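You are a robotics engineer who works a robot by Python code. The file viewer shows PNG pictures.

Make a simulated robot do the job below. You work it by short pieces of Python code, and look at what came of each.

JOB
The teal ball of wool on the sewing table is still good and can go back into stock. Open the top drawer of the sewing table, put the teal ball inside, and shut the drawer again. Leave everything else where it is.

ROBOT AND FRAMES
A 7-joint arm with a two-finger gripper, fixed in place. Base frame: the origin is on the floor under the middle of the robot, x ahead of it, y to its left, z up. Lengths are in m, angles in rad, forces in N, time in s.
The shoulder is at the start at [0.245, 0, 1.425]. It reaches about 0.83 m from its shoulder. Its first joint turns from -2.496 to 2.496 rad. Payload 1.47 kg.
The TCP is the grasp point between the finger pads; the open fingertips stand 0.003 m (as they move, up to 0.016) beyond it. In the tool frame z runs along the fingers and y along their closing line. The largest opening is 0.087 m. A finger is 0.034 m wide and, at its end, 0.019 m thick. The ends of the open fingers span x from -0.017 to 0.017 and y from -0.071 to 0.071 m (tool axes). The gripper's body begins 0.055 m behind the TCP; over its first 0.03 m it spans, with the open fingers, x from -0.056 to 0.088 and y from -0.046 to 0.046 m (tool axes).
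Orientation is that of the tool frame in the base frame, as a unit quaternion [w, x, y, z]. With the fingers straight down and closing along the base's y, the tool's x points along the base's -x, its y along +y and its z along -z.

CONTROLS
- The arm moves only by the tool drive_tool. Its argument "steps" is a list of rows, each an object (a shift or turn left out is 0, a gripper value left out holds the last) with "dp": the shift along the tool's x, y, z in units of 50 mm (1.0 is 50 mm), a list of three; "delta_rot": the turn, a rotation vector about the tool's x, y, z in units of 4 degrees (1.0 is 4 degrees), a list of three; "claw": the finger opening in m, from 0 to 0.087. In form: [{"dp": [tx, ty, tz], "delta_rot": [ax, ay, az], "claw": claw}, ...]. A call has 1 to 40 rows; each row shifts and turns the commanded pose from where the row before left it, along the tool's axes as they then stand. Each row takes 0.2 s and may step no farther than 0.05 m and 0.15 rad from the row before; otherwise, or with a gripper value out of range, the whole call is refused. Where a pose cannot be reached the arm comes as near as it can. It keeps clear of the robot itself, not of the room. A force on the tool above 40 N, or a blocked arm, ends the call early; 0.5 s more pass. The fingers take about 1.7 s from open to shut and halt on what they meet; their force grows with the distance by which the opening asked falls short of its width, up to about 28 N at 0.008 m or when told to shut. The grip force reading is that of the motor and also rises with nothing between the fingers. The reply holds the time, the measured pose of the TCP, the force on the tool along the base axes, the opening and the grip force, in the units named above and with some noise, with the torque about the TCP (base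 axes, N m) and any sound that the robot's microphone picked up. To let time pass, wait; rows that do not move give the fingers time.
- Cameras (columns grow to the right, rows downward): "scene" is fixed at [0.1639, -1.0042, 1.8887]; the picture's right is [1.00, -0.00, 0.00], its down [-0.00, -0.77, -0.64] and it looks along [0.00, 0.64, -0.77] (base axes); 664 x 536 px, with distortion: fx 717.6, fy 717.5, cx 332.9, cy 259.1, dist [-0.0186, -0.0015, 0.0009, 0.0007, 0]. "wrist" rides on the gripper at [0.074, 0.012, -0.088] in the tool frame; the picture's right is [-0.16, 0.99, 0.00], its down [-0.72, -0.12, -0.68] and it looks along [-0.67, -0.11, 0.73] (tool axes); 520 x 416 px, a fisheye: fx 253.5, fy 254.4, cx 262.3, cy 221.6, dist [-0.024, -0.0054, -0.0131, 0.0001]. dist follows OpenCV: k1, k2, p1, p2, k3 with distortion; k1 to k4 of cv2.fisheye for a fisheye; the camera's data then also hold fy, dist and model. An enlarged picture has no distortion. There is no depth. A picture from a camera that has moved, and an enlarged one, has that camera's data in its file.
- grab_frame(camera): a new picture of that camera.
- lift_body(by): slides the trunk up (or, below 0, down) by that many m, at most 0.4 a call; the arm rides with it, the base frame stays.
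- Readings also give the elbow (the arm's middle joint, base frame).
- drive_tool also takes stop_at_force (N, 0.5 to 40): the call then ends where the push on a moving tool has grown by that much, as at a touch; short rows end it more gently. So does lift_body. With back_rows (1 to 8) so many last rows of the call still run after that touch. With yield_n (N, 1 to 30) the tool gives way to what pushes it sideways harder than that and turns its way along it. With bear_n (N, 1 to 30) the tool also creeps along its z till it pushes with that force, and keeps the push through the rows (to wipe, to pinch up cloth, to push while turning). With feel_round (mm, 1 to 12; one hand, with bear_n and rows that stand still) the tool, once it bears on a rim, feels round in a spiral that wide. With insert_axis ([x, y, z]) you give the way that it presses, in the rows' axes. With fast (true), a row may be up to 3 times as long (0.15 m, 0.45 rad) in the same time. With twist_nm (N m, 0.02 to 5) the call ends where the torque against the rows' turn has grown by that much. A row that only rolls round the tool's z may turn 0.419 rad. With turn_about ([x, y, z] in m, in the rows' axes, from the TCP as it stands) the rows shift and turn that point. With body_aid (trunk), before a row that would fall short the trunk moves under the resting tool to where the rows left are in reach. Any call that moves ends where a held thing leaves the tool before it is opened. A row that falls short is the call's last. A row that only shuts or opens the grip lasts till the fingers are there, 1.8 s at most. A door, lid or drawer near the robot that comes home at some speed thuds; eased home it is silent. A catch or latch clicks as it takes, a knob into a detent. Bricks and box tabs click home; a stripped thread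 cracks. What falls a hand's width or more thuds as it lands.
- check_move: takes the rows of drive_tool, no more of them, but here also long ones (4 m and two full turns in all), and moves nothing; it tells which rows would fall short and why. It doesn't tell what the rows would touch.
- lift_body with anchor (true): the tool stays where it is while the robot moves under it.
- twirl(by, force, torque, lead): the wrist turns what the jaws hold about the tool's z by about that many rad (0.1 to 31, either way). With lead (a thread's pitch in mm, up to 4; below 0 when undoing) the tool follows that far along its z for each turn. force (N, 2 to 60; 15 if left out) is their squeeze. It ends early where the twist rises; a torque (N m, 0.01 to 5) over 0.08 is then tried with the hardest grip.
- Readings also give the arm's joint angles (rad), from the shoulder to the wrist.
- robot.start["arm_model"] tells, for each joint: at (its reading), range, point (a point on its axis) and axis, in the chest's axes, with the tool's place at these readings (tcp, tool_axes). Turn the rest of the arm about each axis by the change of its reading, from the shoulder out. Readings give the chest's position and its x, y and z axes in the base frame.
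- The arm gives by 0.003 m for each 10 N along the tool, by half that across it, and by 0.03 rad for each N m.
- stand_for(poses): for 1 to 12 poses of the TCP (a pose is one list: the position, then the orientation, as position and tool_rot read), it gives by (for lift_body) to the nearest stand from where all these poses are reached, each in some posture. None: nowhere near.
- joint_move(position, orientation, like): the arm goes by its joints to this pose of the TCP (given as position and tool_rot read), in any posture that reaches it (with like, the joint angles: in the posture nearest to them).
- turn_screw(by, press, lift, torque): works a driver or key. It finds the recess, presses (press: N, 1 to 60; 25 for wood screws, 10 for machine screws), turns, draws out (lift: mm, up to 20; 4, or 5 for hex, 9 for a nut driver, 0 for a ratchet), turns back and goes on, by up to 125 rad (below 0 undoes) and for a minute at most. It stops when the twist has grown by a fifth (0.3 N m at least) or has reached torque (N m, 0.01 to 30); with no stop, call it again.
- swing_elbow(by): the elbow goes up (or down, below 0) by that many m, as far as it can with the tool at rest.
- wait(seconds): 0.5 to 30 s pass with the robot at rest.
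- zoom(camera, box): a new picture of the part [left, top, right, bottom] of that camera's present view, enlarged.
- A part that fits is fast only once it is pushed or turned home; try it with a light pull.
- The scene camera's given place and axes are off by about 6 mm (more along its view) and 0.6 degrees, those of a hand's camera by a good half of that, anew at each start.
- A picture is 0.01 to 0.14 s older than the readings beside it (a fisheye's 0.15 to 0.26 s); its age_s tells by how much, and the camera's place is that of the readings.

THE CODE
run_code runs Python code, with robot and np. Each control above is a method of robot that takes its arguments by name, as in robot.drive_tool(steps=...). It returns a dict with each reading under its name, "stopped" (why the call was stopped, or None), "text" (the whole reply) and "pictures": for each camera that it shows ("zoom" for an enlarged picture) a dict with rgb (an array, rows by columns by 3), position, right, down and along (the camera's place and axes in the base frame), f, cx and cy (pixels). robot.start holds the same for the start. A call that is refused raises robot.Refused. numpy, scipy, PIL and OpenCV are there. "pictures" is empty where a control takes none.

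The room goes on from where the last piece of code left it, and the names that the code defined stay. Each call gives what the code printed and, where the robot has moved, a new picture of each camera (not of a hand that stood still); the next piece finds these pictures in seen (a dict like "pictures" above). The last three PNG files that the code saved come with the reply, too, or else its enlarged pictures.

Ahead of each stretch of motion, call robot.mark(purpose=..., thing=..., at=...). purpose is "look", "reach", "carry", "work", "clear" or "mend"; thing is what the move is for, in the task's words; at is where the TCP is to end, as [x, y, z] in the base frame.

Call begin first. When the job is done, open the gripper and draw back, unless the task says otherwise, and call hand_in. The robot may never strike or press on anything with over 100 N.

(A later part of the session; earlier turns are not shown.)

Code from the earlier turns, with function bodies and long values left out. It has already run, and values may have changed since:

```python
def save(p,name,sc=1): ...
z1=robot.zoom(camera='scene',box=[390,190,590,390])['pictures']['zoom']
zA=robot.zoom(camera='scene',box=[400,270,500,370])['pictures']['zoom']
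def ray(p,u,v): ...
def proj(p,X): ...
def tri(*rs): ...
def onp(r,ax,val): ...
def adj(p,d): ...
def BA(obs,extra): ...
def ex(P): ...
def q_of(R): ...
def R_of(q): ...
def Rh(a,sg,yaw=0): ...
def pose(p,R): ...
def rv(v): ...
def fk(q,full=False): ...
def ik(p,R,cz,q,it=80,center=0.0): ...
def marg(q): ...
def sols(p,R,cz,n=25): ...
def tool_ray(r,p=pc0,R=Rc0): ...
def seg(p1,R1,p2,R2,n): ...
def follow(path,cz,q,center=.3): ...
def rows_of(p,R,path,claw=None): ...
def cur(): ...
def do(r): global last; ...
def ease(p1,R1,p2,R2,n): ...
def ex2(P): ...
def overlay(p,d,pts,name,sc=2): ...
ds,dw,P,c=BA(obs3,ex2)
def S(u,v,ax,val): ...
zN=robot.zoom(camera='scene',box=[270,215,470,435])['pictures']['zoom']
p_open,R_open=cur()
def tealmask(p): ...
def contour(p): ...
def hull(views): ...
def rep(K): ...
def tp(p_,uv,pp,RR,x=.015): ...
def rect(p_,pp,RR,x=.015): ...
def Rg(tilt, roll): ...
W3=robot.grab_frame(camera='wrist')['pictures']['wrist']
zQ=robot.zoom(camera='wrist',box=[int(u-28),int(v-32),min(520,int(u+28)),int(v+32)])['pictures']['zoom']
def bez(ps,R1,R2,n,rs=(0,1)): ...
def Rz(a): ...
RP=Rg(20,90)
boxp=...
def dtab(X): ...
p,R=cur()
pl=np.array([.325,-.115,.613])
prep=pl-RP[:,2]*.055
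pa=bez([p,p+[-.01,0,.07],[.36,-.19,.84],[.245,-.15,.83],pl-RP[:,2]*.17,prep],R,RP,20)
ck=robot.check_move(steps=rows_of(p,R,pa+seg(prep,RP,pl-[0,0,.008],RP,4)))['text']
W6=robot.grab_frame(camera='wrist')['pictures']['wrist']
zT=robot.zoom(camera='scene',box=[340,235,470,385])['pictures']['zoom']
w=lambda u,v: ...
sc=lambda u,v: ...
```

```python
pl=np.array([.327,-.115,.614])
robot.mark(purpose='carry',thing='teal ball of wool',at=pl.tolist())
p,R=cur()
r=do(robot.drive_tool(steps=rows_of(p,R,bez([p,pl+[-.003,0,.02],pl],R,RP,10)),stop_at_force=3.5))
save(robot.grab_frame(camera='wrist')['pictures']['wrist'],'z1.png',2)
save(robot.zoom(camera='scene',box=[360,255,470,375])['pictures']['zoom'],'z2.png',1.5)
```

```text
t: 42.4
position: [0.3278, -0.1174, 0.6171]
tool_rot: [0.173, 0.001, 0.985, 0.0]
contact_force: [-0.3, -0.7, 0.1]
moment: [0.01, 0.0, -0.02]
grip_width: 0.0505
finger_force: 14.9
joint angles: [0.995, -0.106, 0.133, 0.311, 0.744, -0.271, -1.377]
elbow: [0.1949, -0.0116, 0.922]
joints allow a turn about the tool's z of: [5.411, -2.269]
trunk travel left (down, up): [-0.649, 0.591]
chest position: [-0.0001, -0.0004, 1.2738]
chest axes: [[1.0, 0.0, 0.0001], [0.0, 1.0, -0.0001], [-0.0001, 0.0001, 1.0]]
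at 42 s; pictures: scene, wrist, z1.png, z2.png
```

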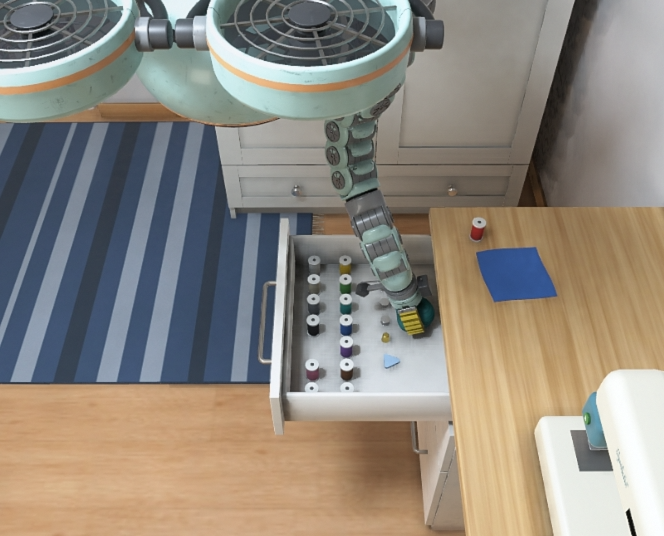

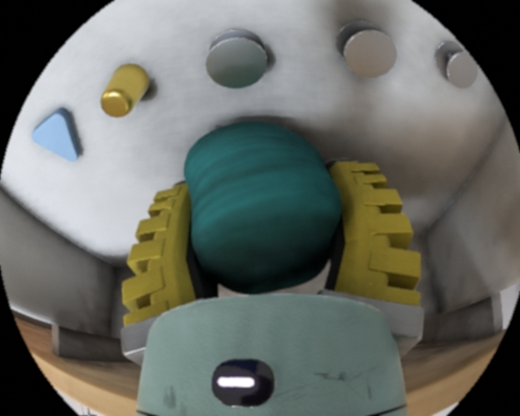

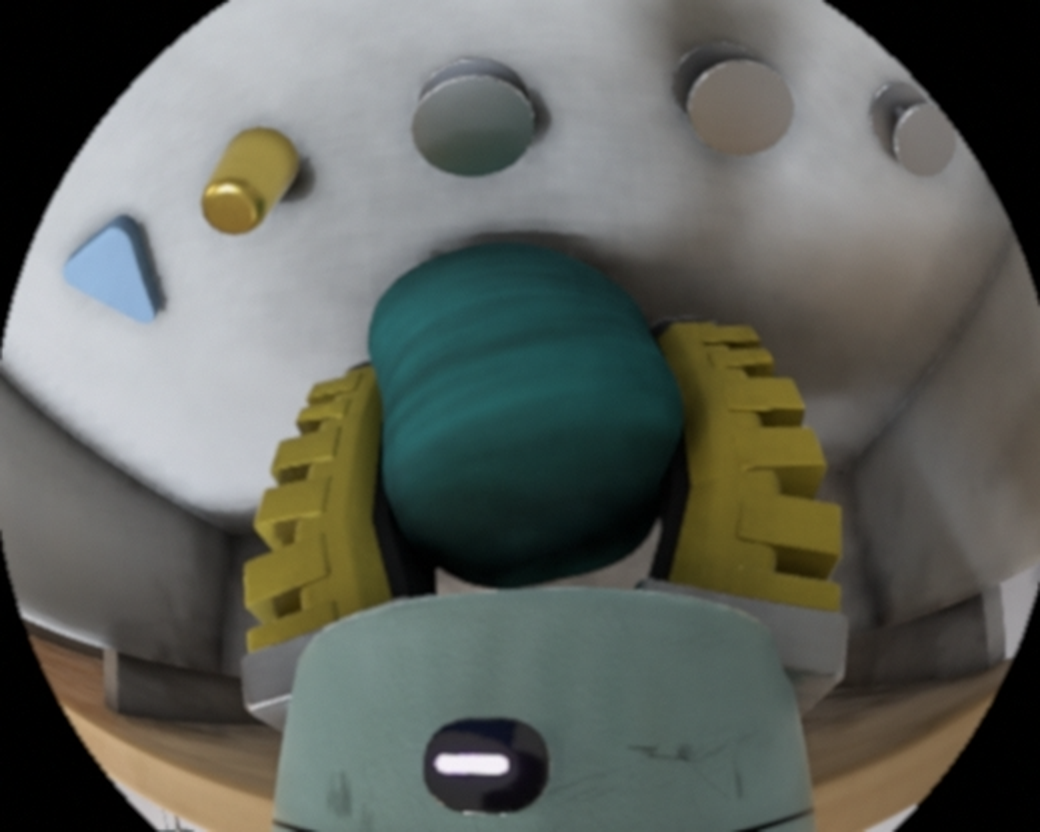

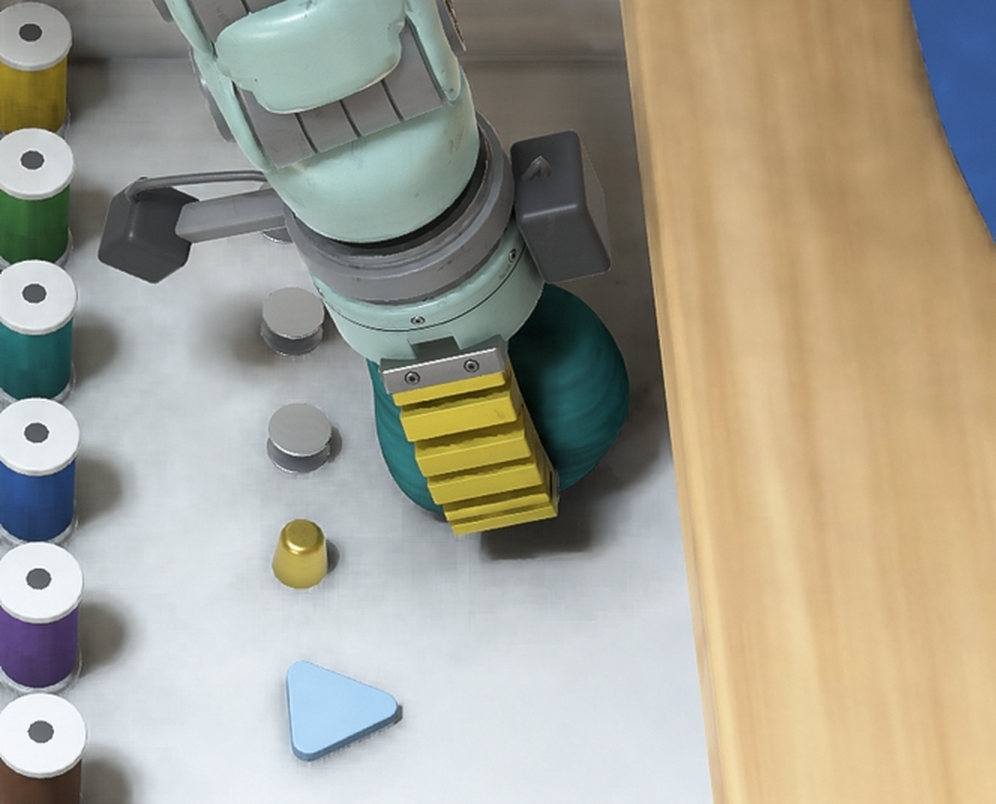

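```python
zU=robot.zoom(camera='scene',box=[240,270,340,370])['pictures']['zoom'];save(zU,'z1.png',1.5)
p,R=cur()
for down in (.12,.135,.15):
 for yy in (-.17,-.195):
  for dx in (0,-.03,-.05):
    o=np.array([0,0,down]);Ra=Rh(55,1);gh=np.array([.008+dx,yy,.627]);ph=gh-Ra[:,2]*.035
    path=bez([p,p-R[:,2]*.16,[.2,-.2,.82],ph+o],R,Rh(60,1),17)+seg(ph+o,Rh(60,1),gh+o,Ra,3)+seg(gh+o,Ra,np.array([.358,yy,.627])+o,Rh(41,1),18)
    print(down,yy,dx,robot.check_move(steps=rows_of(p,R,path))['text'][:150])
```

```text
0.12 -0.17 0 would fall short: row 17, 18, 19, 20 (row 17: the arm would meet the robot's body; short by 0.01 m and 0.017 rad; another posture of the arm reaches t
0.12 -0.17 -0.03 would fall short: row 16, 17, 18, 19, 20 (row 16: the arm would meet the robot's body; short by 0.013 m and 0.035 rad; another posture of the arm reac
0.12 -0.17 -0.05 would fall short: row 16, 17, 18, 19, 20 (row 16: the arm would meet the robot's body; short by 0.03 m and 0.07 rad; another posture of the arm reache
0.12 -0.195 0 would fall short: row 17, 18, 19, 20 (row 17: the arm would meet the robot's body; short by 0.017 m and 0.035 rad; another posture of the arm reaches 
0.12 -0.195 -0.03 would fall short: row 16, 17, 18, 19, 20 (row 16: the arm would meet the robot's body; short by 0.018 m and 0.035 rad; another posture of the arm reac
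0.12 -0.195 -0.05 would fall short: row 16, 17, 18, 19, 20 (row 16: the arm would meet the robot's body; short by 0.033 m and 0.07 rad; another posture of the arm reach
0.135 -0.17 0 would fall short: row 17, 18, 19, 20 (row 17: the arm would meet the robot's body; short by 0.006 m and 0.017 rad; another posture of the arm reaches 
0.135 -0.17 -0.03 would fall short: row 16, 17, 18, 19, 20 (row 16: the arm would meet the robot's body; short by 0.009 m and 0.017 rad; another posture of the arm reac
0.135 -0.17 -0.05 would fall short: row 16, 17, 18, 19, 20 (row 16: the arm would meet the robot's body; short by 0.028 m and 0.052 rad; another posture of the arm reac
0.135 -0.195 0 would fall short: row 17, 18, 19, 20 (row 17: the arm would meet the robot's body; short by 0.011 m and 0.035 rad; another posture of the arm reaches 
0.135 -0.195 -0.03 would fall short: row 16, 17, 18, 19, 20 (row 16: the arm would meet the robot's body; short by 0.014 m and 0.035 rad; another posture of the arm reac
0.135 -0.195 -0.05 would fall short: row 16, 17, 18, 19, 20 (row 16: the arm would meet the robot's body; short by 0.032 m and 0.07 rad; another posture of the arm reach
0.15 -0.17 0 would fall short: row 17, 19, 20 (row 17: the arm would meet the robot's body; short by 0.004 m and 0.017 rad; another posture of the arm reaches the 
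0.15 -0.17 -0.03 would fall short: row 16, 17, 19, 20 (row 16: the arm would meet the robot's body; short by 0.008 m and 0.017 rad; another posture of the arm reaches 
0.15 -0.17 -0.05 would fall short: row 16, 17, 19, 20 (row 16: the arm would meet the robot's body; short by 0.026 m and 0.052 rad; another posture of the arm reaches 
0.15 -0.195 0 would fall short: row 17, 18, 19, 20 (row 17: the arm would meet the robot's body; short by 0.007 m and 0.017 rad; another posture of the arm reaches 
0.15 -0.195 -0.03 would fall short: row 16, 17, 18, 19, 20 (row 16: the arm would meet the robot's body; short by 0.01 m and 0.017 rad; another posture of the arm reach
0.15 -0.195 -0.05 would fall short: row 16, 17, 18, 19, 20 (row 16: the arm would meet the robot's body; short by 0.028 m and 0.052 rad; another posture of the arm reac
at 42 s; pictures: scene, wrist, z1.png
```

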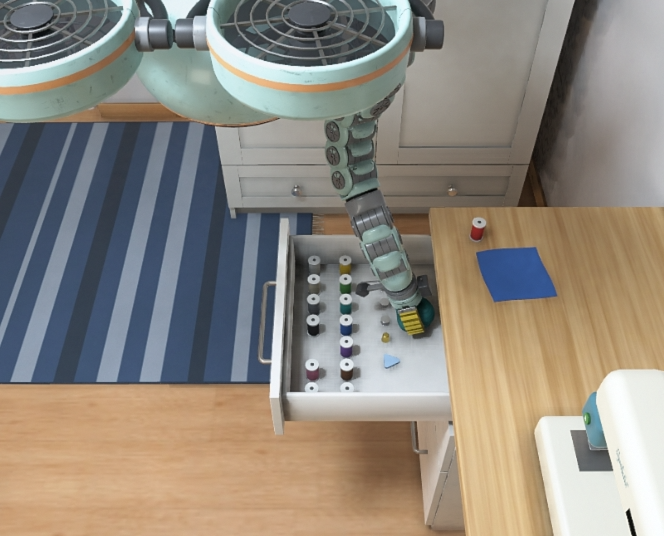

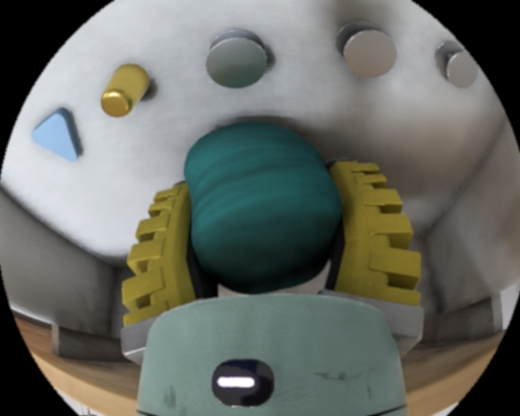

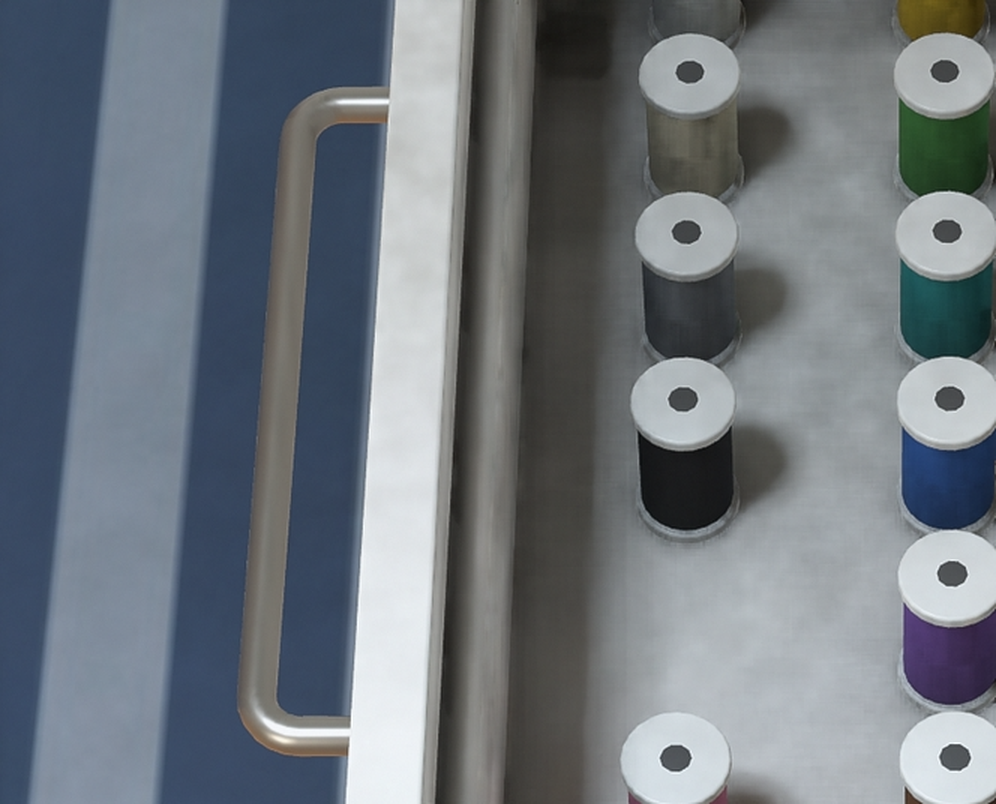

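```python
b_now=onp(ray(adj(zU,ds),277/1.5,420/1.5),2,.6255);b_0=onp(ray(adj(zA,ds),325/1.5,420/1.5),2,.6275)
print(b_now,b_0)
def push_pose(xb,tilt,yy=-.145,zb=.626):
    R_=Rg(tilt,90);return np.array([xb,yy,zb])-R_@np.array([-.0215,0,-.012]),R_
p,R=cur()
for down in (.08,.10,.12,.14):
  for dx in (0,-.03,-.06):
    o=np.array([0,0,down]);a_,Ra=push_pose(b_now[0]-.018+dx,13);e_,Re=push_pose(.36,35)
    path=bez([p,p-R[:,2]*.16,[.2,-.14,.83],[a_[0]-.01,-.145,.83],a_+o],R,Ra,20)+seg(a_+o,Ra,e_+o,Re,18)
    print(down,dx,robot.check_move(steps=rows_of(p,R,path))['text'][:150])
```

```text
[ 0.002  -0.1476  0.6255] [ 0.3539 -0.1501  0.6275]
0.08 0 would fall short: row 20 (row 20: the arm would meet the robot's body; short by 0.007 m and 0.0 rad; another posture of the arm reaches the last pose;
0.08 -0.03 would fall short: row 18, 19, 20 (row 18: the arm would meet the robot's body; short by 0.012 m and 0.0 rad; another posture of the arm reaches the la
0.08 -0.06 would fall short: row 17, 18, 19, 20 (row 17: the arm would meet the robot's body; short by 0.021 m and 0.0 rad; another posture of the arm reaches th
0.1 0 every row is in reach
0.1 -0.03 would fall short: row 19, 20 (row 19: the arm would meet the robot's body; short by 0.015 m and 0.0 rad; another posture of the arm reaches the last p
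0.1 -0.06 would fall short: row 17, 18, 19, 20 (row 17: the arm would meet the robot's body; short by 0.017 m and 0.0 rad; another posture of the arm reaches th
0.12 0 every row is in reach
0.12 -0.03 would fall short: row 19, 20 (row 19: the arm would meet the robot's body; short by 0.005 m and 0.0 rad; another posture of the arm reaches the last p
0.12 -0.06 would fall short: row 17, 18, 19, 20 (row 17: the arm would meet the robot's body; short by 0.012 m and 0.0 rad; another posture of the arm reaches th
0.14 0 every row is in reach
0.14 -0.03 every row is in reach
0.14 -0.06 would fall short: row 17, 18, 19 (row 17: the arm would meet the robot's body; short by 0.01 m and 0.0 rad; another posture of the arm reaches the las
at 42 s; pictures: scene, wrist
```

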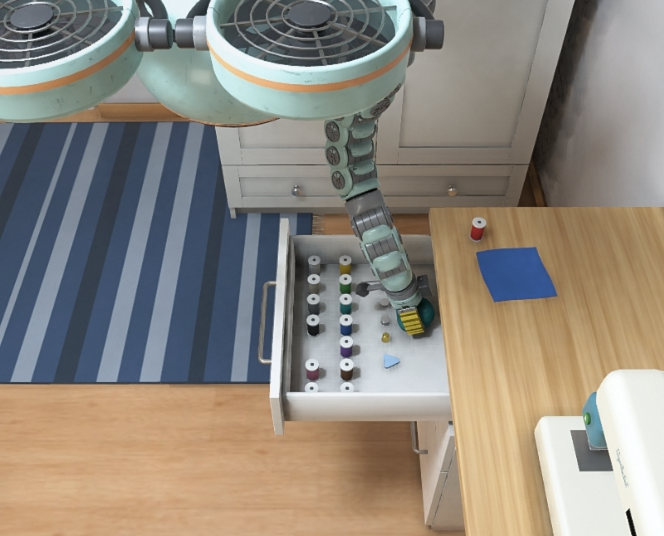

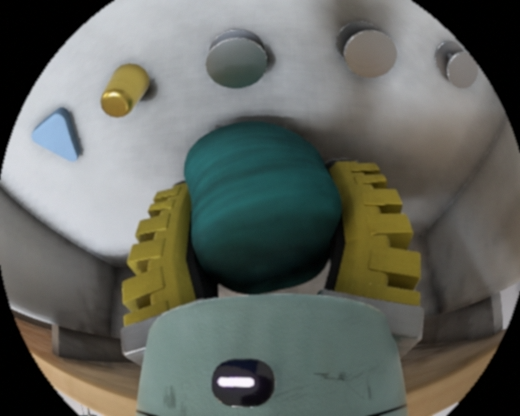

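```python
print('bar when gripped (scene)',onp(ray(adj(zN,ds),126/2,640/2),2,.6255),p_open)
print('bar by wrist',[onp(ray(adj(W3,dw),*uv),2,.6255) for uv in [(185,70),(200,128),(210,165)]])
for down in (.14,.16,.18,.20):
 for yy in (-.145,-.19):
  out=[]
  for dx in (0,-.03,-.06,-.09):
    o=np.array([0,0,down]);a_,Ra=push_pose(b_now[0]-.015+dx,13,yy);e_,Re=push_pose(.36,35,yy)
    path=bez([p,p-R[:,2]*.16,[.2,yy-.02,.80],a_+o],R,Ra,20)+seg(a_+o,Ra,e_+o,Re,18)
    t=robot.check_move(steps=rows_of(p,R,path))['text'];out.append('ok' if 'every' in t else t[18:85])
  print(down,yy,out)
```

```text
bar when gripped (scene) [-0.0001 -0.2077  0.6255] [ 0.0071 -0.1441  0.6257]
bar by wrist [array([ 0.    , -0.0852,  0.6255]), array([-0.0008, -0.1542,  0.6255]), array([-0.0018, -0.2027,  0.6255])]
0.14 -0.145 ['ok', 'ok', "row 20 (row 20: the arm would meet the robot's body; short by 0.024", "row 19, 20 (row 19: the arm would meet the robot's body; short by 0"]
0.14 -0.19 ['ok', "row 20 (row 20: the arm would meet the robot's body; short by 0.007", "row 19, 20 (row 19: the arm would meet the robot's body; short by 0", "row 18, 19, 20 (row 18: the arm would meet the robot's body; short "]
0.16 -0.145 ['ok', 'ok', "row 20 (row 20: the arm would meet the robot's body; short by 0.018", "row 19, 20 (row 19: the arm would meet the robot's body; short by 0"]
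0.16 -0.19 ['ok', 'ok', "row 19, 20 (row 19: the arm would meet the robot's body; short by 0", "row 19, 20 (row 19: the arm would meet the robot's body; short by 0"]
0.18 -0.145 ['ok', 'ok', "row 20 (row 20: the arm would meet the robot's body; short by 0.015", "row 19, 20 (row 19: the arm would meet the robot's body; short by 0"]
0.18 -0.19 ['ok', 'ok', "row 20 (row 20: the arm would meet the robot's body; short by 0.022", "row 19, 20 (row 19: the arm would meet the robot's body; short by 0"]
0.2 -0.145 ['ok', 'ok', "row 20 (row 20: the arm would meet the robot's body; short by 0.019", "row 19, 20 (row 19: the arm would meet the robot's body; short by 0"]
0.2 -0.19 ['ok', 'ok', "row 20 (row 20: the arm would meet the robot's body; short by 0.019", "row 19, 20 (row 19: the arm would meet the robot's body; short by 0"]
at 42 s; pictures: scene, wrist
```

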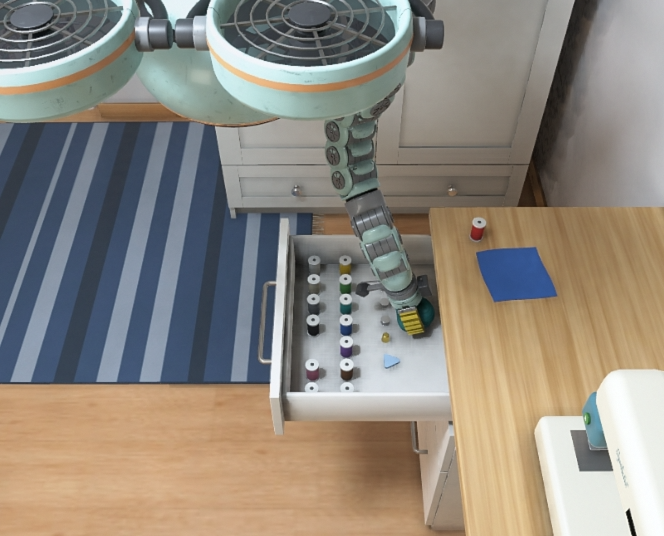

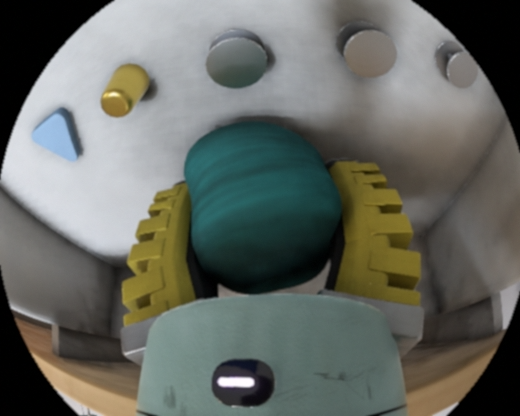

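```python
p,R=cur()
robot.mark(purpose='clear',thing='teal ball of wool',at=p.tolist())
r=do(robot.drive_tool(steps=[{'claw':.087}]))
save(robot.grab_frame(camera='wrist')['pictures']['wrist'],'z1.png',1.5)
p,R=cur();o=np.array([0,0,.16])
a_,Ra=push_pose(.001-.016,13);e_,Re=push_pose(.36,35)
pa=bez([p,p-R[:,2]*.18,[.2,-.165,.80],a_+o],R,Ra,18)
cl=[.087 if x[2]<.685 else .02 for x,_ in pa]
ck=robot.check_move(steps=rows_of(p,R,pa+seg(a_+o,Ra,e_+o,Re,18)))['text'];print(ck,a_)
if 'every row' in ck and r['grip_width']>.083:
    robot.mark(purpose='reach',thing='handle of the top drawer',at=a_.tolist())
    r=do(robot.drive_tool(steps=rows_of(p,R,pa,cl)))
    zV=robot.zoom(camera='scene',box=[270,215,470,435])['pictures']['zoom'];save(zV,'z2.png',1.5)
    save(robot.zoom(camera='scene',box=[130,60,400,320])['pictures']['zoom'],'z3.png',1.5)
```

```text
t: 43.3
position: [0.3274, -0.1158, 0.6146]
tool_rot: [0.175, 0.0, 0.985, -0.002]
contact_force: [-0.5, -0.2, 0.9]
mean force: [0.28, 0.19, -0.21]
moment: [0.01, -0.02, 0.01]
grip_width: 0.0871
finger_force: 0.0
joint angles: [0.993, -0.106, 0.133, 0.307, 0.757, -0.269, -1.393]
elbow: [0.1946, -0.0107, 0.922]
joints allow a turn about the tool's z of: [5.411, -2.269]
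trunk travel left (down, up): [-0.649, 0.591]
chest position: [-0.0001, -0.0003, 1.2738]
chest axes: [[1.0, 0.0, 0.0], [0.0, 1.0, 0.0], [0.0, 0.0, 1.0]]
every row is in reach [-0.0332 -0.145   0.6095]
t: 47.5
position: [-0.033, -0.1459, 0.7668]
tool_rot: [0.117, -0.002, 0.993, 0.002]
contact_force: [0.2, -0.8, -0.2]
moment: [-0.02, -0.04, -0.02]
grip_width: 0.0216
finger_force: 5.3
joint angles: [1.871, 0.103, 0.527, 0.192, 1.114, -0.546, -2.562]
elbow: [0.0407, -0.0592, 1.031]
joints allow a turn about the tool's z of: [6.109, -0.349]
trunk travel left (down, up): [-0.649, 0.591]
chest position: [-0.0001, -0.0002, 1.2735]
chest axes: [[1.0, 0.0, 0.0], [0.0, 1.0, 0.0001], [0.0, -0.0001, 1.0]]
at 47 s; pictures: scene, wrist, z1.png, z2.png, z3.png
```

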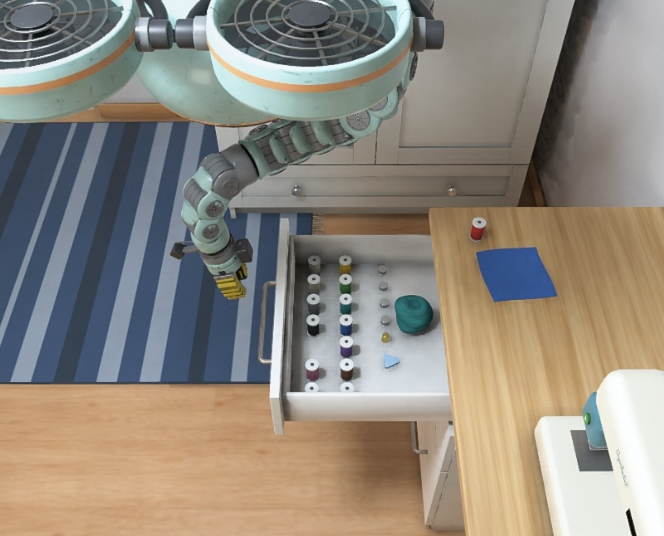

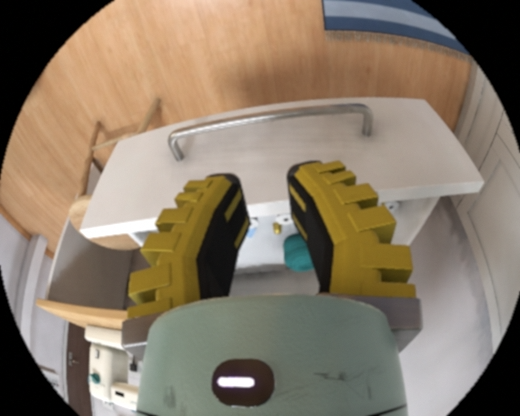

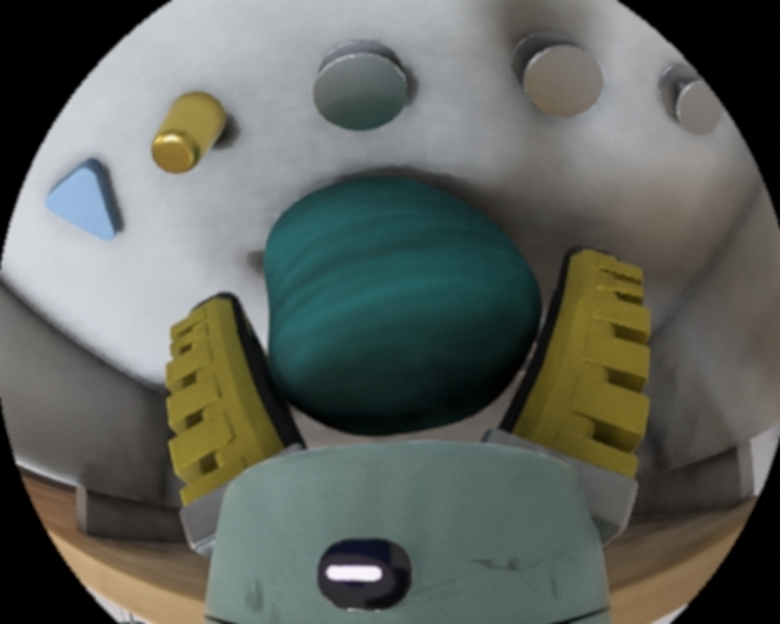

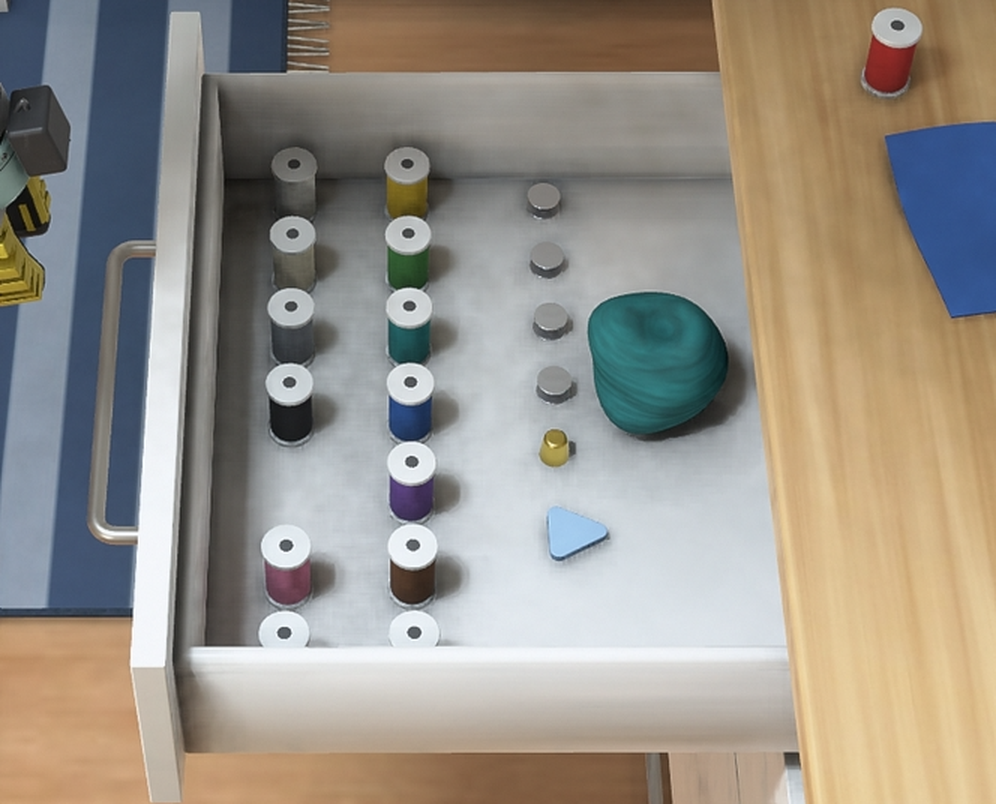

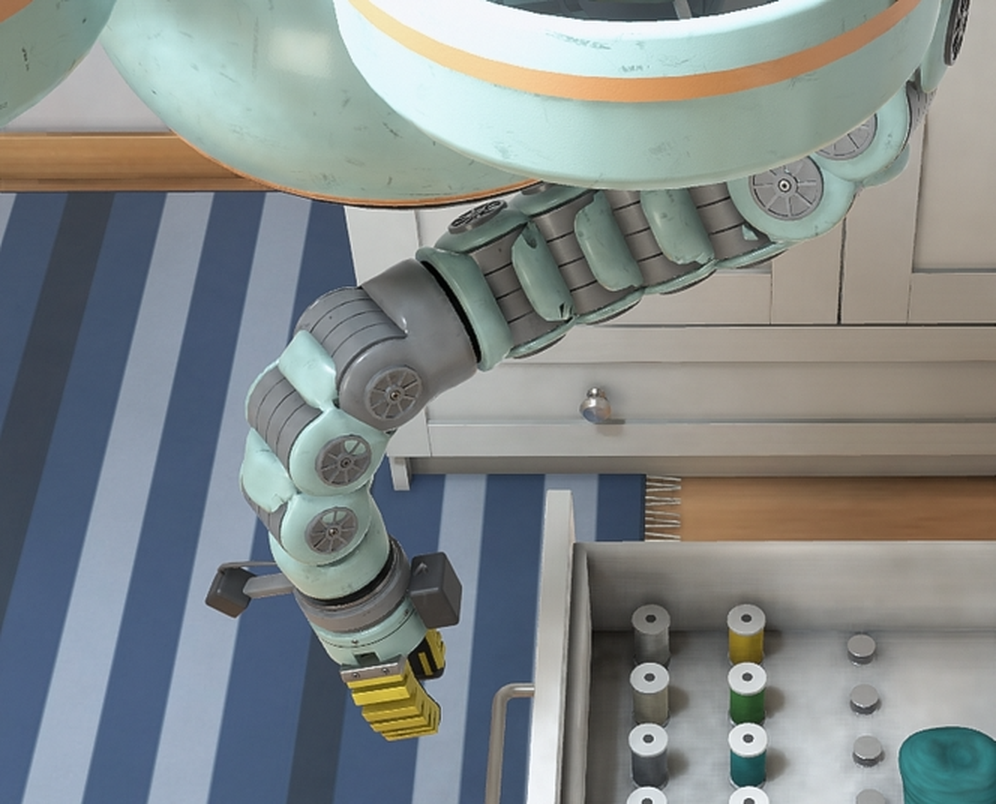

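```python
W7=seen['wrist']
bx=[onp(ray(adj(W7,dw),*uv),2,.626) for uv in [(220,124),(270,115.5),(330,109)]];print(bx)
xb=float(np.mean([v[0] for v in bx]))
assert -.004<xb<.008
robot.mark(purpose='reach',thing='handle of the top drawer',at=a_.tolist())
r=do(robot.lift_body(by=-.158))
assert r['stopped'] is None and np.linalg.norm(r['contact_force'])<5
p,R=cur();n=28;u=np.arange(1,n+1)/n;ts=.35*u+.65*(3*u**2-2*u**3)
pa=[push_pose(-.015+(.335+.015)*t,13+22*min(1,t*1.15)) for t in ts]
ck=robot.check_move(steps=rows_of(p,R,pa+[push_pose(.362,35)]))['text'];print(ck)
if 'every row' in ck:
    robot.mark(purpose='work',thing='top drawer of the sewing table',at=push_pose(.354,35)[0].tolist())
    r=do(robot.drive_tool(steps=rows_of(p,R,pa)))
    save(robot.zoom(camera='scene',box=[370,250,480,380])['pictures']['zoom'],'z1.png',1.5)
```

```text
[array([ 0.0064, -0.1911,  0.626 ]), array([ 0.0055, -0.1421,  0.626 ]), array([ 0.0042, -0.0841,  0.626 ])]
t: 50.0
position: [-0.0331, -0.1456, 0.7101]
tool_rot: [0.115, 0.0, 0.993, 0.001]
contact_force: [-0.1, -0.1, -0.8]
moment: [-0.02, 0.01, 0.01]
grip_width: 0.0216
finger_force: 4.9
joint angles: [2.117, 0.131, 0.394, 0.227, 0.84, -0.555, -2.574]
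elbow: [0.0429, -0.0607, 0.9683]
out of reach, approached as far as the arm can: row 1
trunk travel left (down, up): [-0.609, 0.631]
chest position: [-0.0, -0.0011, 1.234]
chest axes: [[1.0, 0.0, 0.0], [0.0, 1.0, 0.0], [0.0, 0.0, 1.0]]
would fall short: row 1, 2, 3, 4, 5, 6 (row 1: the arm would meet the robot's body; short by 0.038 m and 0.0 rad; another posture of the arm reaches the last pose; with body_aid the robot looks for a place from which the rows are in reach)
at 50 s; pictures: scene, wrist
```

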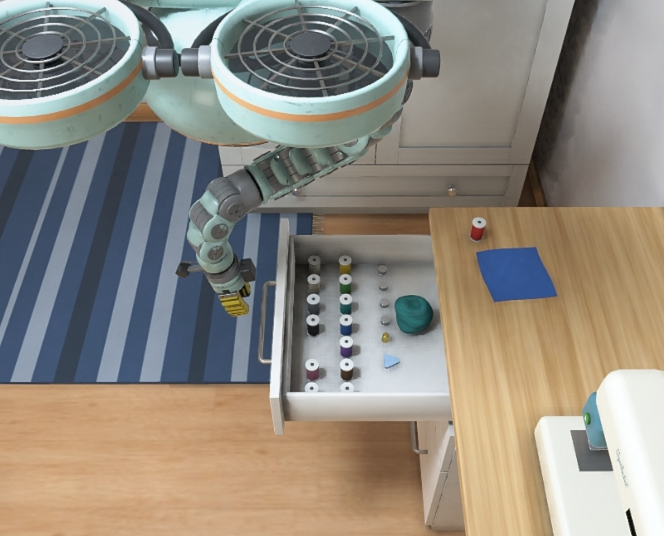

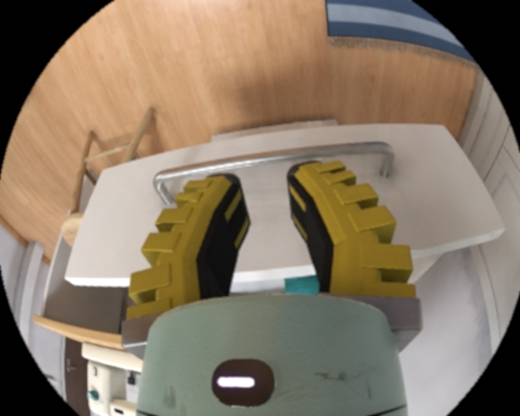

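```python
p,R=cur()
for d in ([0,0,0],[0,0,-.005],[0,0,-.01],[0,0,-.02],[-.01,0,0],[-.02,0,0],[0,0,.02],[0,0,.05],[0,0,.1],[0,-.04,0],[0,.04,0]):
    print(d,robot.check_move(steps=rows_of(p,R,seg(p,R,p+d,R,2)))['text'][:170])
for t in (0,5,9):
    print(t,robot.check_move(steps=rows_of(p,R,seg(p,R,p-[0,0,.01],Rg(t,90),2)+seg(p-[0,0,.01],Rg(t,90),p-[0,0,.1],Rg(t,90),9)))['text'][:170])
print(robot.stand_for(poses=[pose(a_,Ra),pose(*push_pose(.36,35))])['text'])
```

```text
[0, 0, 0] every row is in reach
[0, 0, -0.005] every row is in reach
[0, 0, -0.01] every row is in reach
[0, 0, -0.02] every row is in reach
[-0.01, 0, 0] every row is in reach
[-0.02, 0, 0] every row is in reach
[0, 0, 0.02] every row is in reach
[0, 0, 0.05] every row is in reach
[0, 0, 0.1] would fall short: row 2 (row 2: the arm would meet the robot's body; short by 0.018 m and 0.0 rad; the last pose is in reach with the trunk moved by 0.05 m; with body_aid
[0, -0.04, 0] every row is in reach
[0, 0.04, 0] every row is in reach
0 every row is in reach
5 would fall short: row 11 (row 11: the arm would meet the robot's body; short by 0.008 m and 0.0 rad; the last pose is in reach with the trunk moved by -0.05 m; with body_
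9 would fall short: row 10, 11 (row 10: the arm would meet the robot's body; short by 0.01 m and 0.0 rad; the last pose is in reach with the trunk moved by -0.05 m; with bo
by: -0.1
at 50 s; pictures: scene, wrist
```

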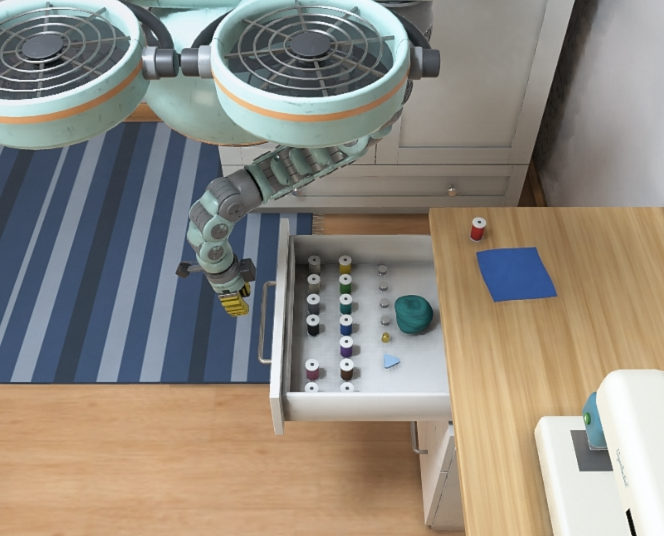

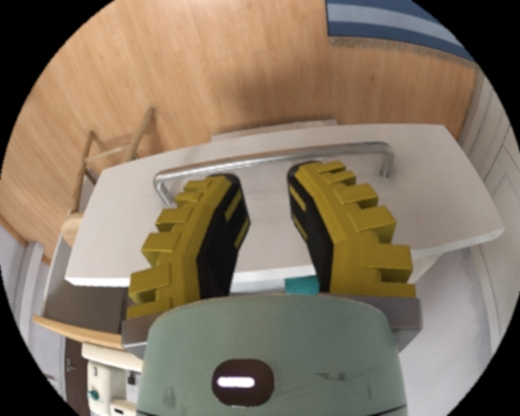

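```python
robot.mark(purpose='reach',thing='handle of the top drawer',at=a_.tolist())
r=do(robot.lift_body(by=-.10,stop_at_force=8))
save(robot.zoom(camera='scene',box=[180,250,320,390])['pictures']['zoom'],'z1.png',1.5)
```

```text
t: 56.7
position: [-0.0335, -0.1457, 0.6102]
tool_rot: [0.115, 0.0, 0.993, 0.002]
contact_force: [0.1, 0.1, 1.1]
moment: [0.02, -0.04, -0.02]
grip_width: 0.0216
finger_force: 5.0
joint angles: [2.091, 0.129, 0.405, 0.222, 0.86, -0.553, -2.573]
elbow: [0.0486, -0.0606, 0.8717]
trunk travel left (down, up): [-0.509, 0.731]
chest position: [0.0006, 0.0004, 1.1337]
chest axes: [[1.0, 0.0, 0.0], [0.0, 1.0, 0.0], [0.0, 0.0, 1.0]]
at 57 s; pictures: scene, wrist, z1.png
```

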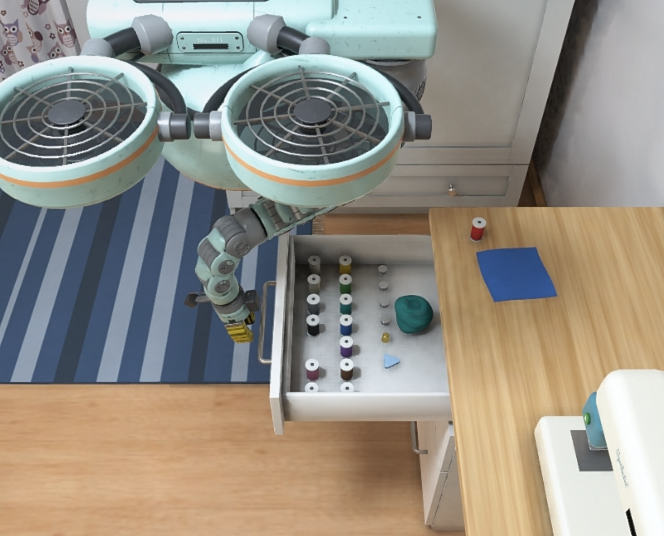

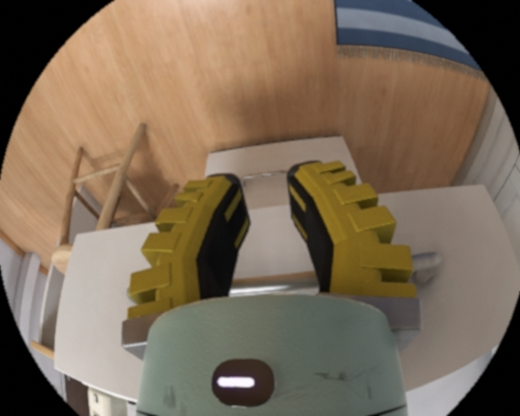

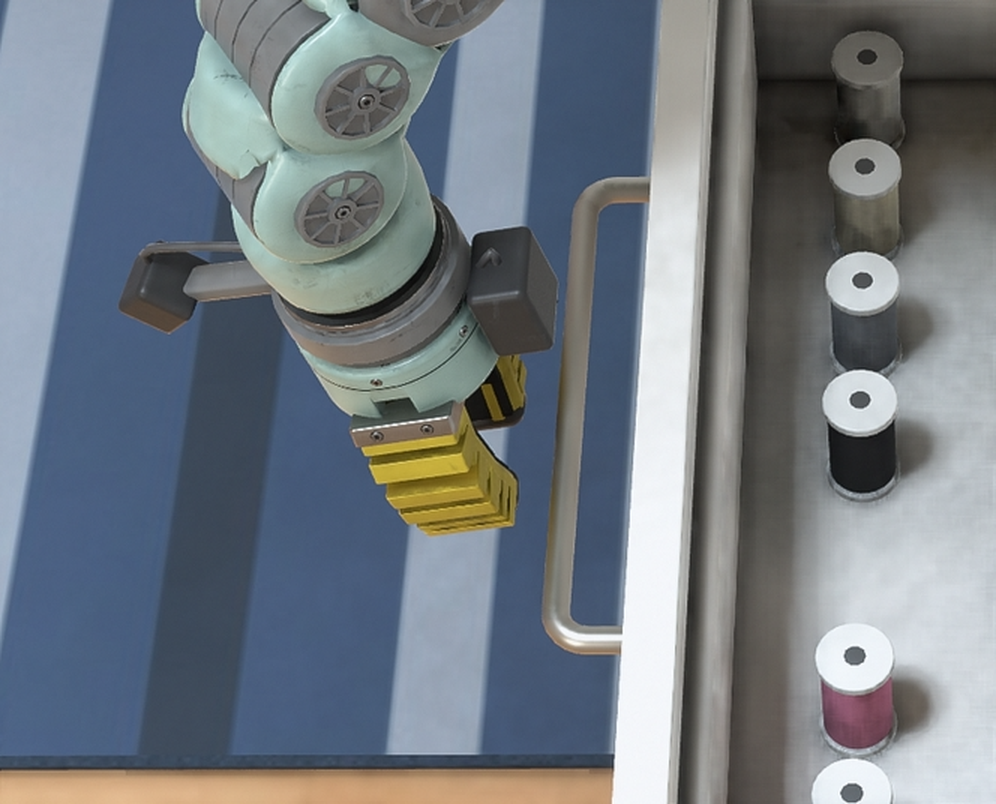

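```python
p,R=cur()
ck=robot.check_move(steps=rows_of(p,R,pa+[push_pose(.364,35)]))['text'];print(ck)
if 'every row' in ck:
    robot.mark(purpose='work',thing='top drawer of the sewing table',at=push_pose(.356,35)[0].tolist())
    r=do(robot.drive_tool(steps=rows_of(p,R,pa)))
    save(robot.zoom(camera='scene',box=[370,250,480,380])['pictures']['zoom'],'z1.png',1.5)
```

```text
every row is in reach
t: 62.8
position: [0.3216, -0.1447, 0.6029]
tool_rot: [0.301, -0.003, 0.953, 0.0]
contact_force: [-2.1, -0.2, -3.0]
moment: [-0.07, -0.02, 0.04]
grip_width: 0.0216
finger_force: 4.4
joint angles: [1.794, -0.138, 0.19, 0.49, 0.956, -0.527, -1.667]
elbow: [0.192, 0.0123, 0.8124]
joints allow a turn about the tool's z of: [5.76, -1.571]
trunk travel left (down, up): [-0.509, 0.731]
chest position: [0.0001, 0.0004, 1.1338]
chest axes: [[1.0, 0.0, -0.0007], [0.0, 1.0, 0.0], [0.0007, 0.0, 1.0]]
at 63 s; pictures: scene, wrist, z1.png
```

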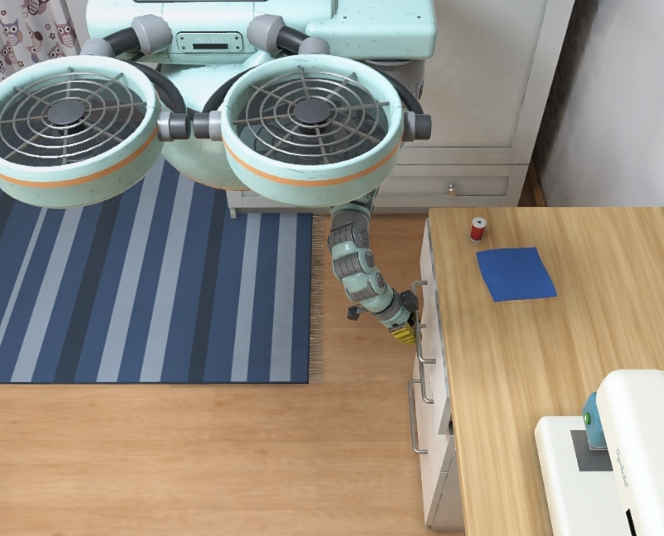

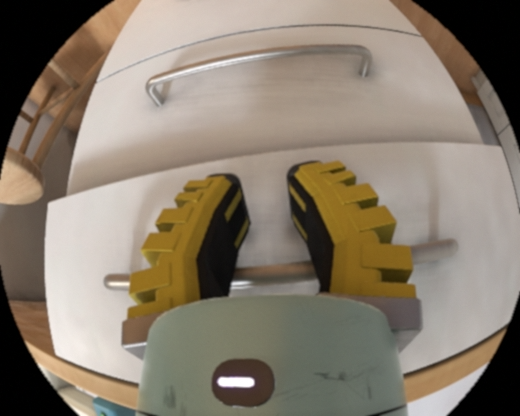

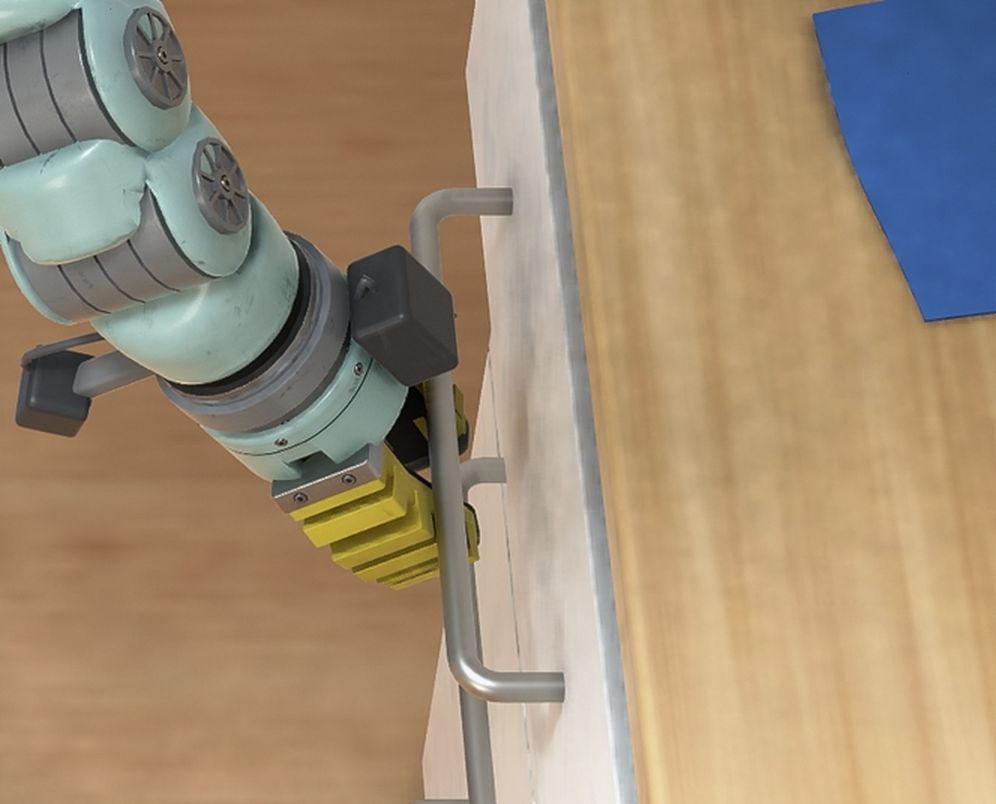

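```python
p,R=cur();tgt=p+[.033,0,0]
robot.mark(purpose='work',thing='top drawer of the sewing table',at=(p+[.025,0,0]).tolist())
r=do(robot.drive_tool(steps=rows_of(p,R,seg(p,R,tgt,R,11)),stop_at_force=9))
zA2=robot.zoom(camera='scene',box=[400,270,500,370])['pictures']['zoom']
save(np.hstack([zA['rgb'][:,100:400],zA2['rgb'][:,100:400]]),'z1.png',2)
```

```text
t: 65.7
position: [0.3488, -0.1439, 0.6021]
tool_rot: [0.3, -0.003, 0.954, 0.0]
contact_force: [-4.6, -0.2, -0.2]
moment: [-0.05, -0.11, 0.09]
grip_width: 0.0216
finger_force: 4.9
joint angles: [1.676, -0.147, 0.136, 0.497, 0.859, -0.515, -1.592]
elbow: [0.2061, 0.0153, 0.8096]
joints allow a turn about the tool's z of: [5.76, -1.745]
trunk travel left (down, up): [-0.509, 0.731]
chest position: [-0.0001, 0.0004, 1.1327]
chest axes: [[1.0, 0.0, -0.0013], [0.0, 1.0, 0.0], [0.0013, 0.0, 1.0]]
heard: click
stopped in row 11: the force on the tool changed by as much as was asked; the commanded pose now lies on the row's line, as far along as the tool got
at 66 s; pictures: scene, wrist, z1.png
```

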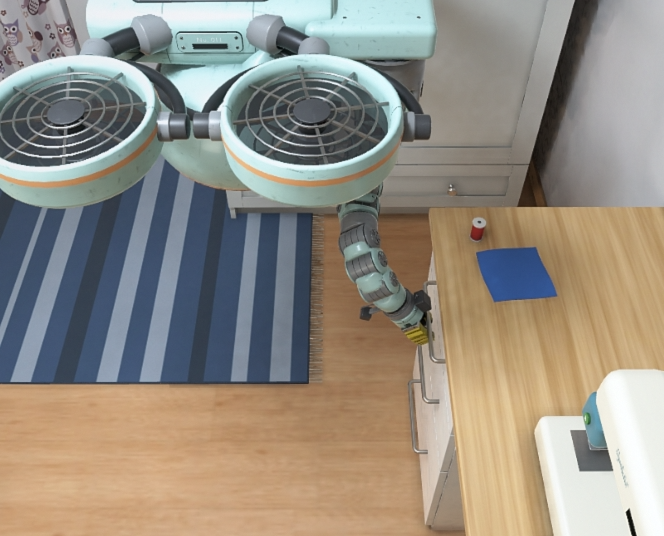

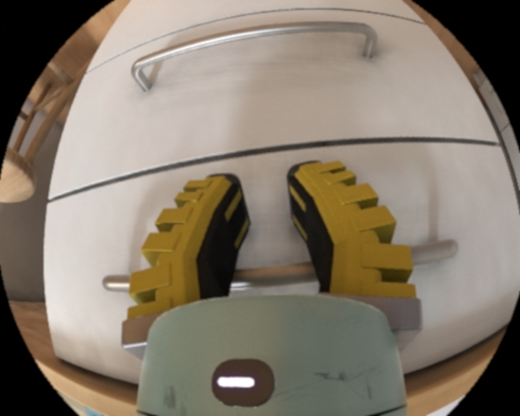

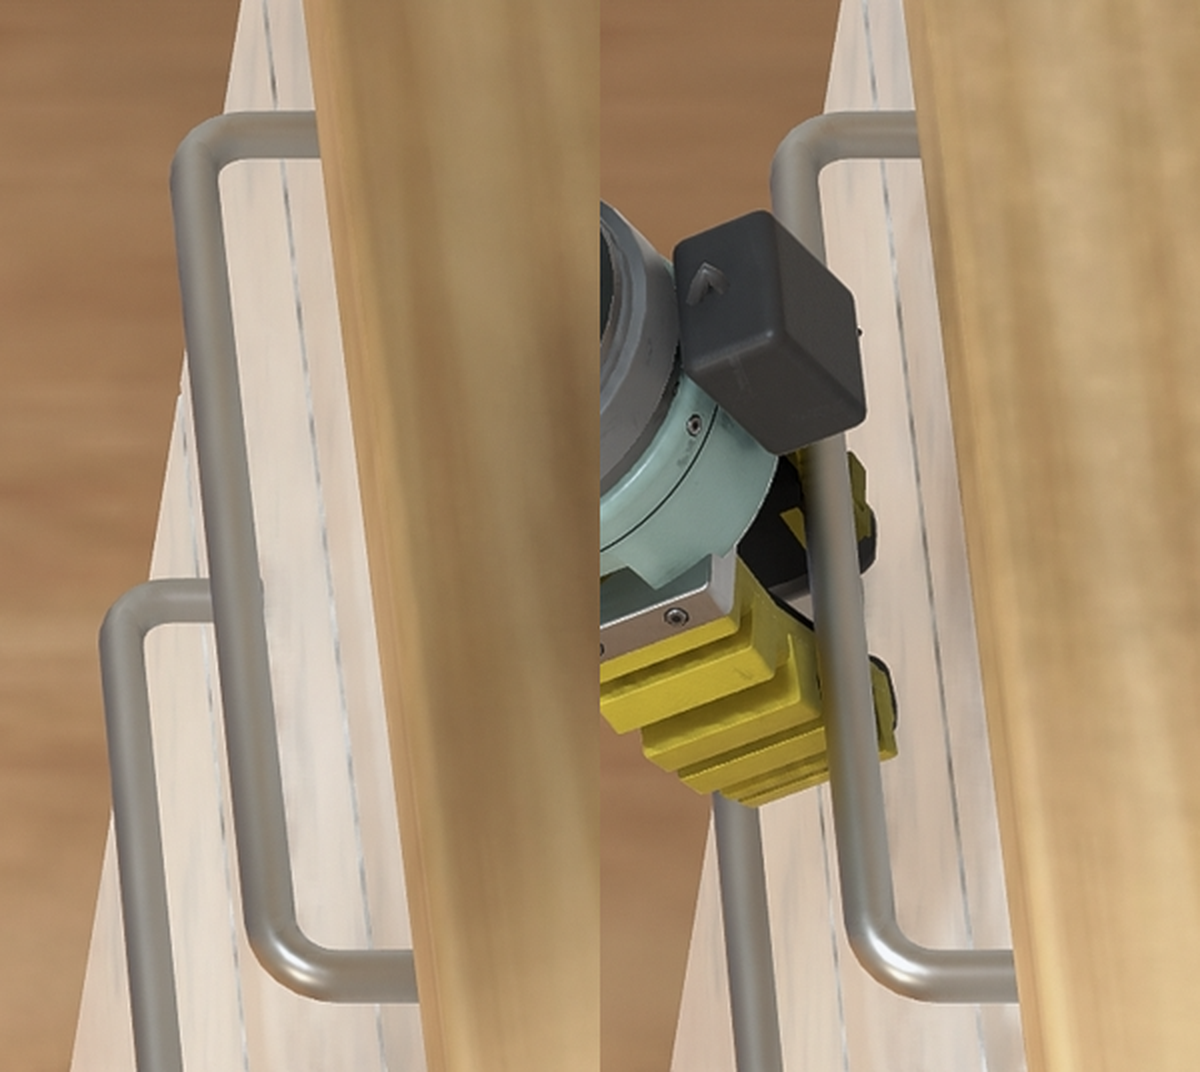

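```python
p,R=cur();tgt=p+[-.14,-.01,.03]
pa=bez([p,p+[-.07,0,0],tgt],R,Rg(28,90),8)
ck=robot.check_move(steps=rows_of(p,R,pa))['text'];print(ck)
if 'every row' in ck:
    robot.mark(purpose='clear',thing='top drawer of the sewing table',at=tgt.tolist())
    r=do(robot.drive_tool(steps=rows_of(p,R,pa,[.02]+[.087]*7)))
zA2=robot.zoom(camera='scene',box=[400,270,500,370])['pictures']['zoom']
save(np.hstack([zA['rgb'][:,100:400],zA2['rgb'][:,100:400]]),'z1.png',1.5)
z1b=robot.zoom(camera='scene',box=[390,190,590,390])['pictures']['zoom']
save(np.hstack([z1['rgb'],z1b['rgb']]),'z2.png')
```

```text
every row is in reach
t: 67.7
position: [0.2126, -0.1528, 0.6339]
tool_rot: [0.243, 0.001, 0.97, -0.001]
contact_force: [0.8, 0.2, 0.5]
moment: [-0.05, 0.06, 0.01]
grip_width: 0.0873
finger_force: 0.1
joint angles: [2.042, -0.087, 0.445, 0.492, 1.333, -0.548, -1.716]
elbow: [0.1215, 0.0062, 0.8526]
joints allow a turn about the tool's z of: [4.887, -1.222]
trunk travel left (down, up): [-0.509, 0.731]
chest position: [0.0001, 0.0004, 1.1325]
chest axes: [[1.0, 0.0, -0.0001], [0.0, 1.0, 0.0], [0.0001, 0.0, 1.0]]
at 68 s; pictures: scene, wrist, z1.png, z2.png
```

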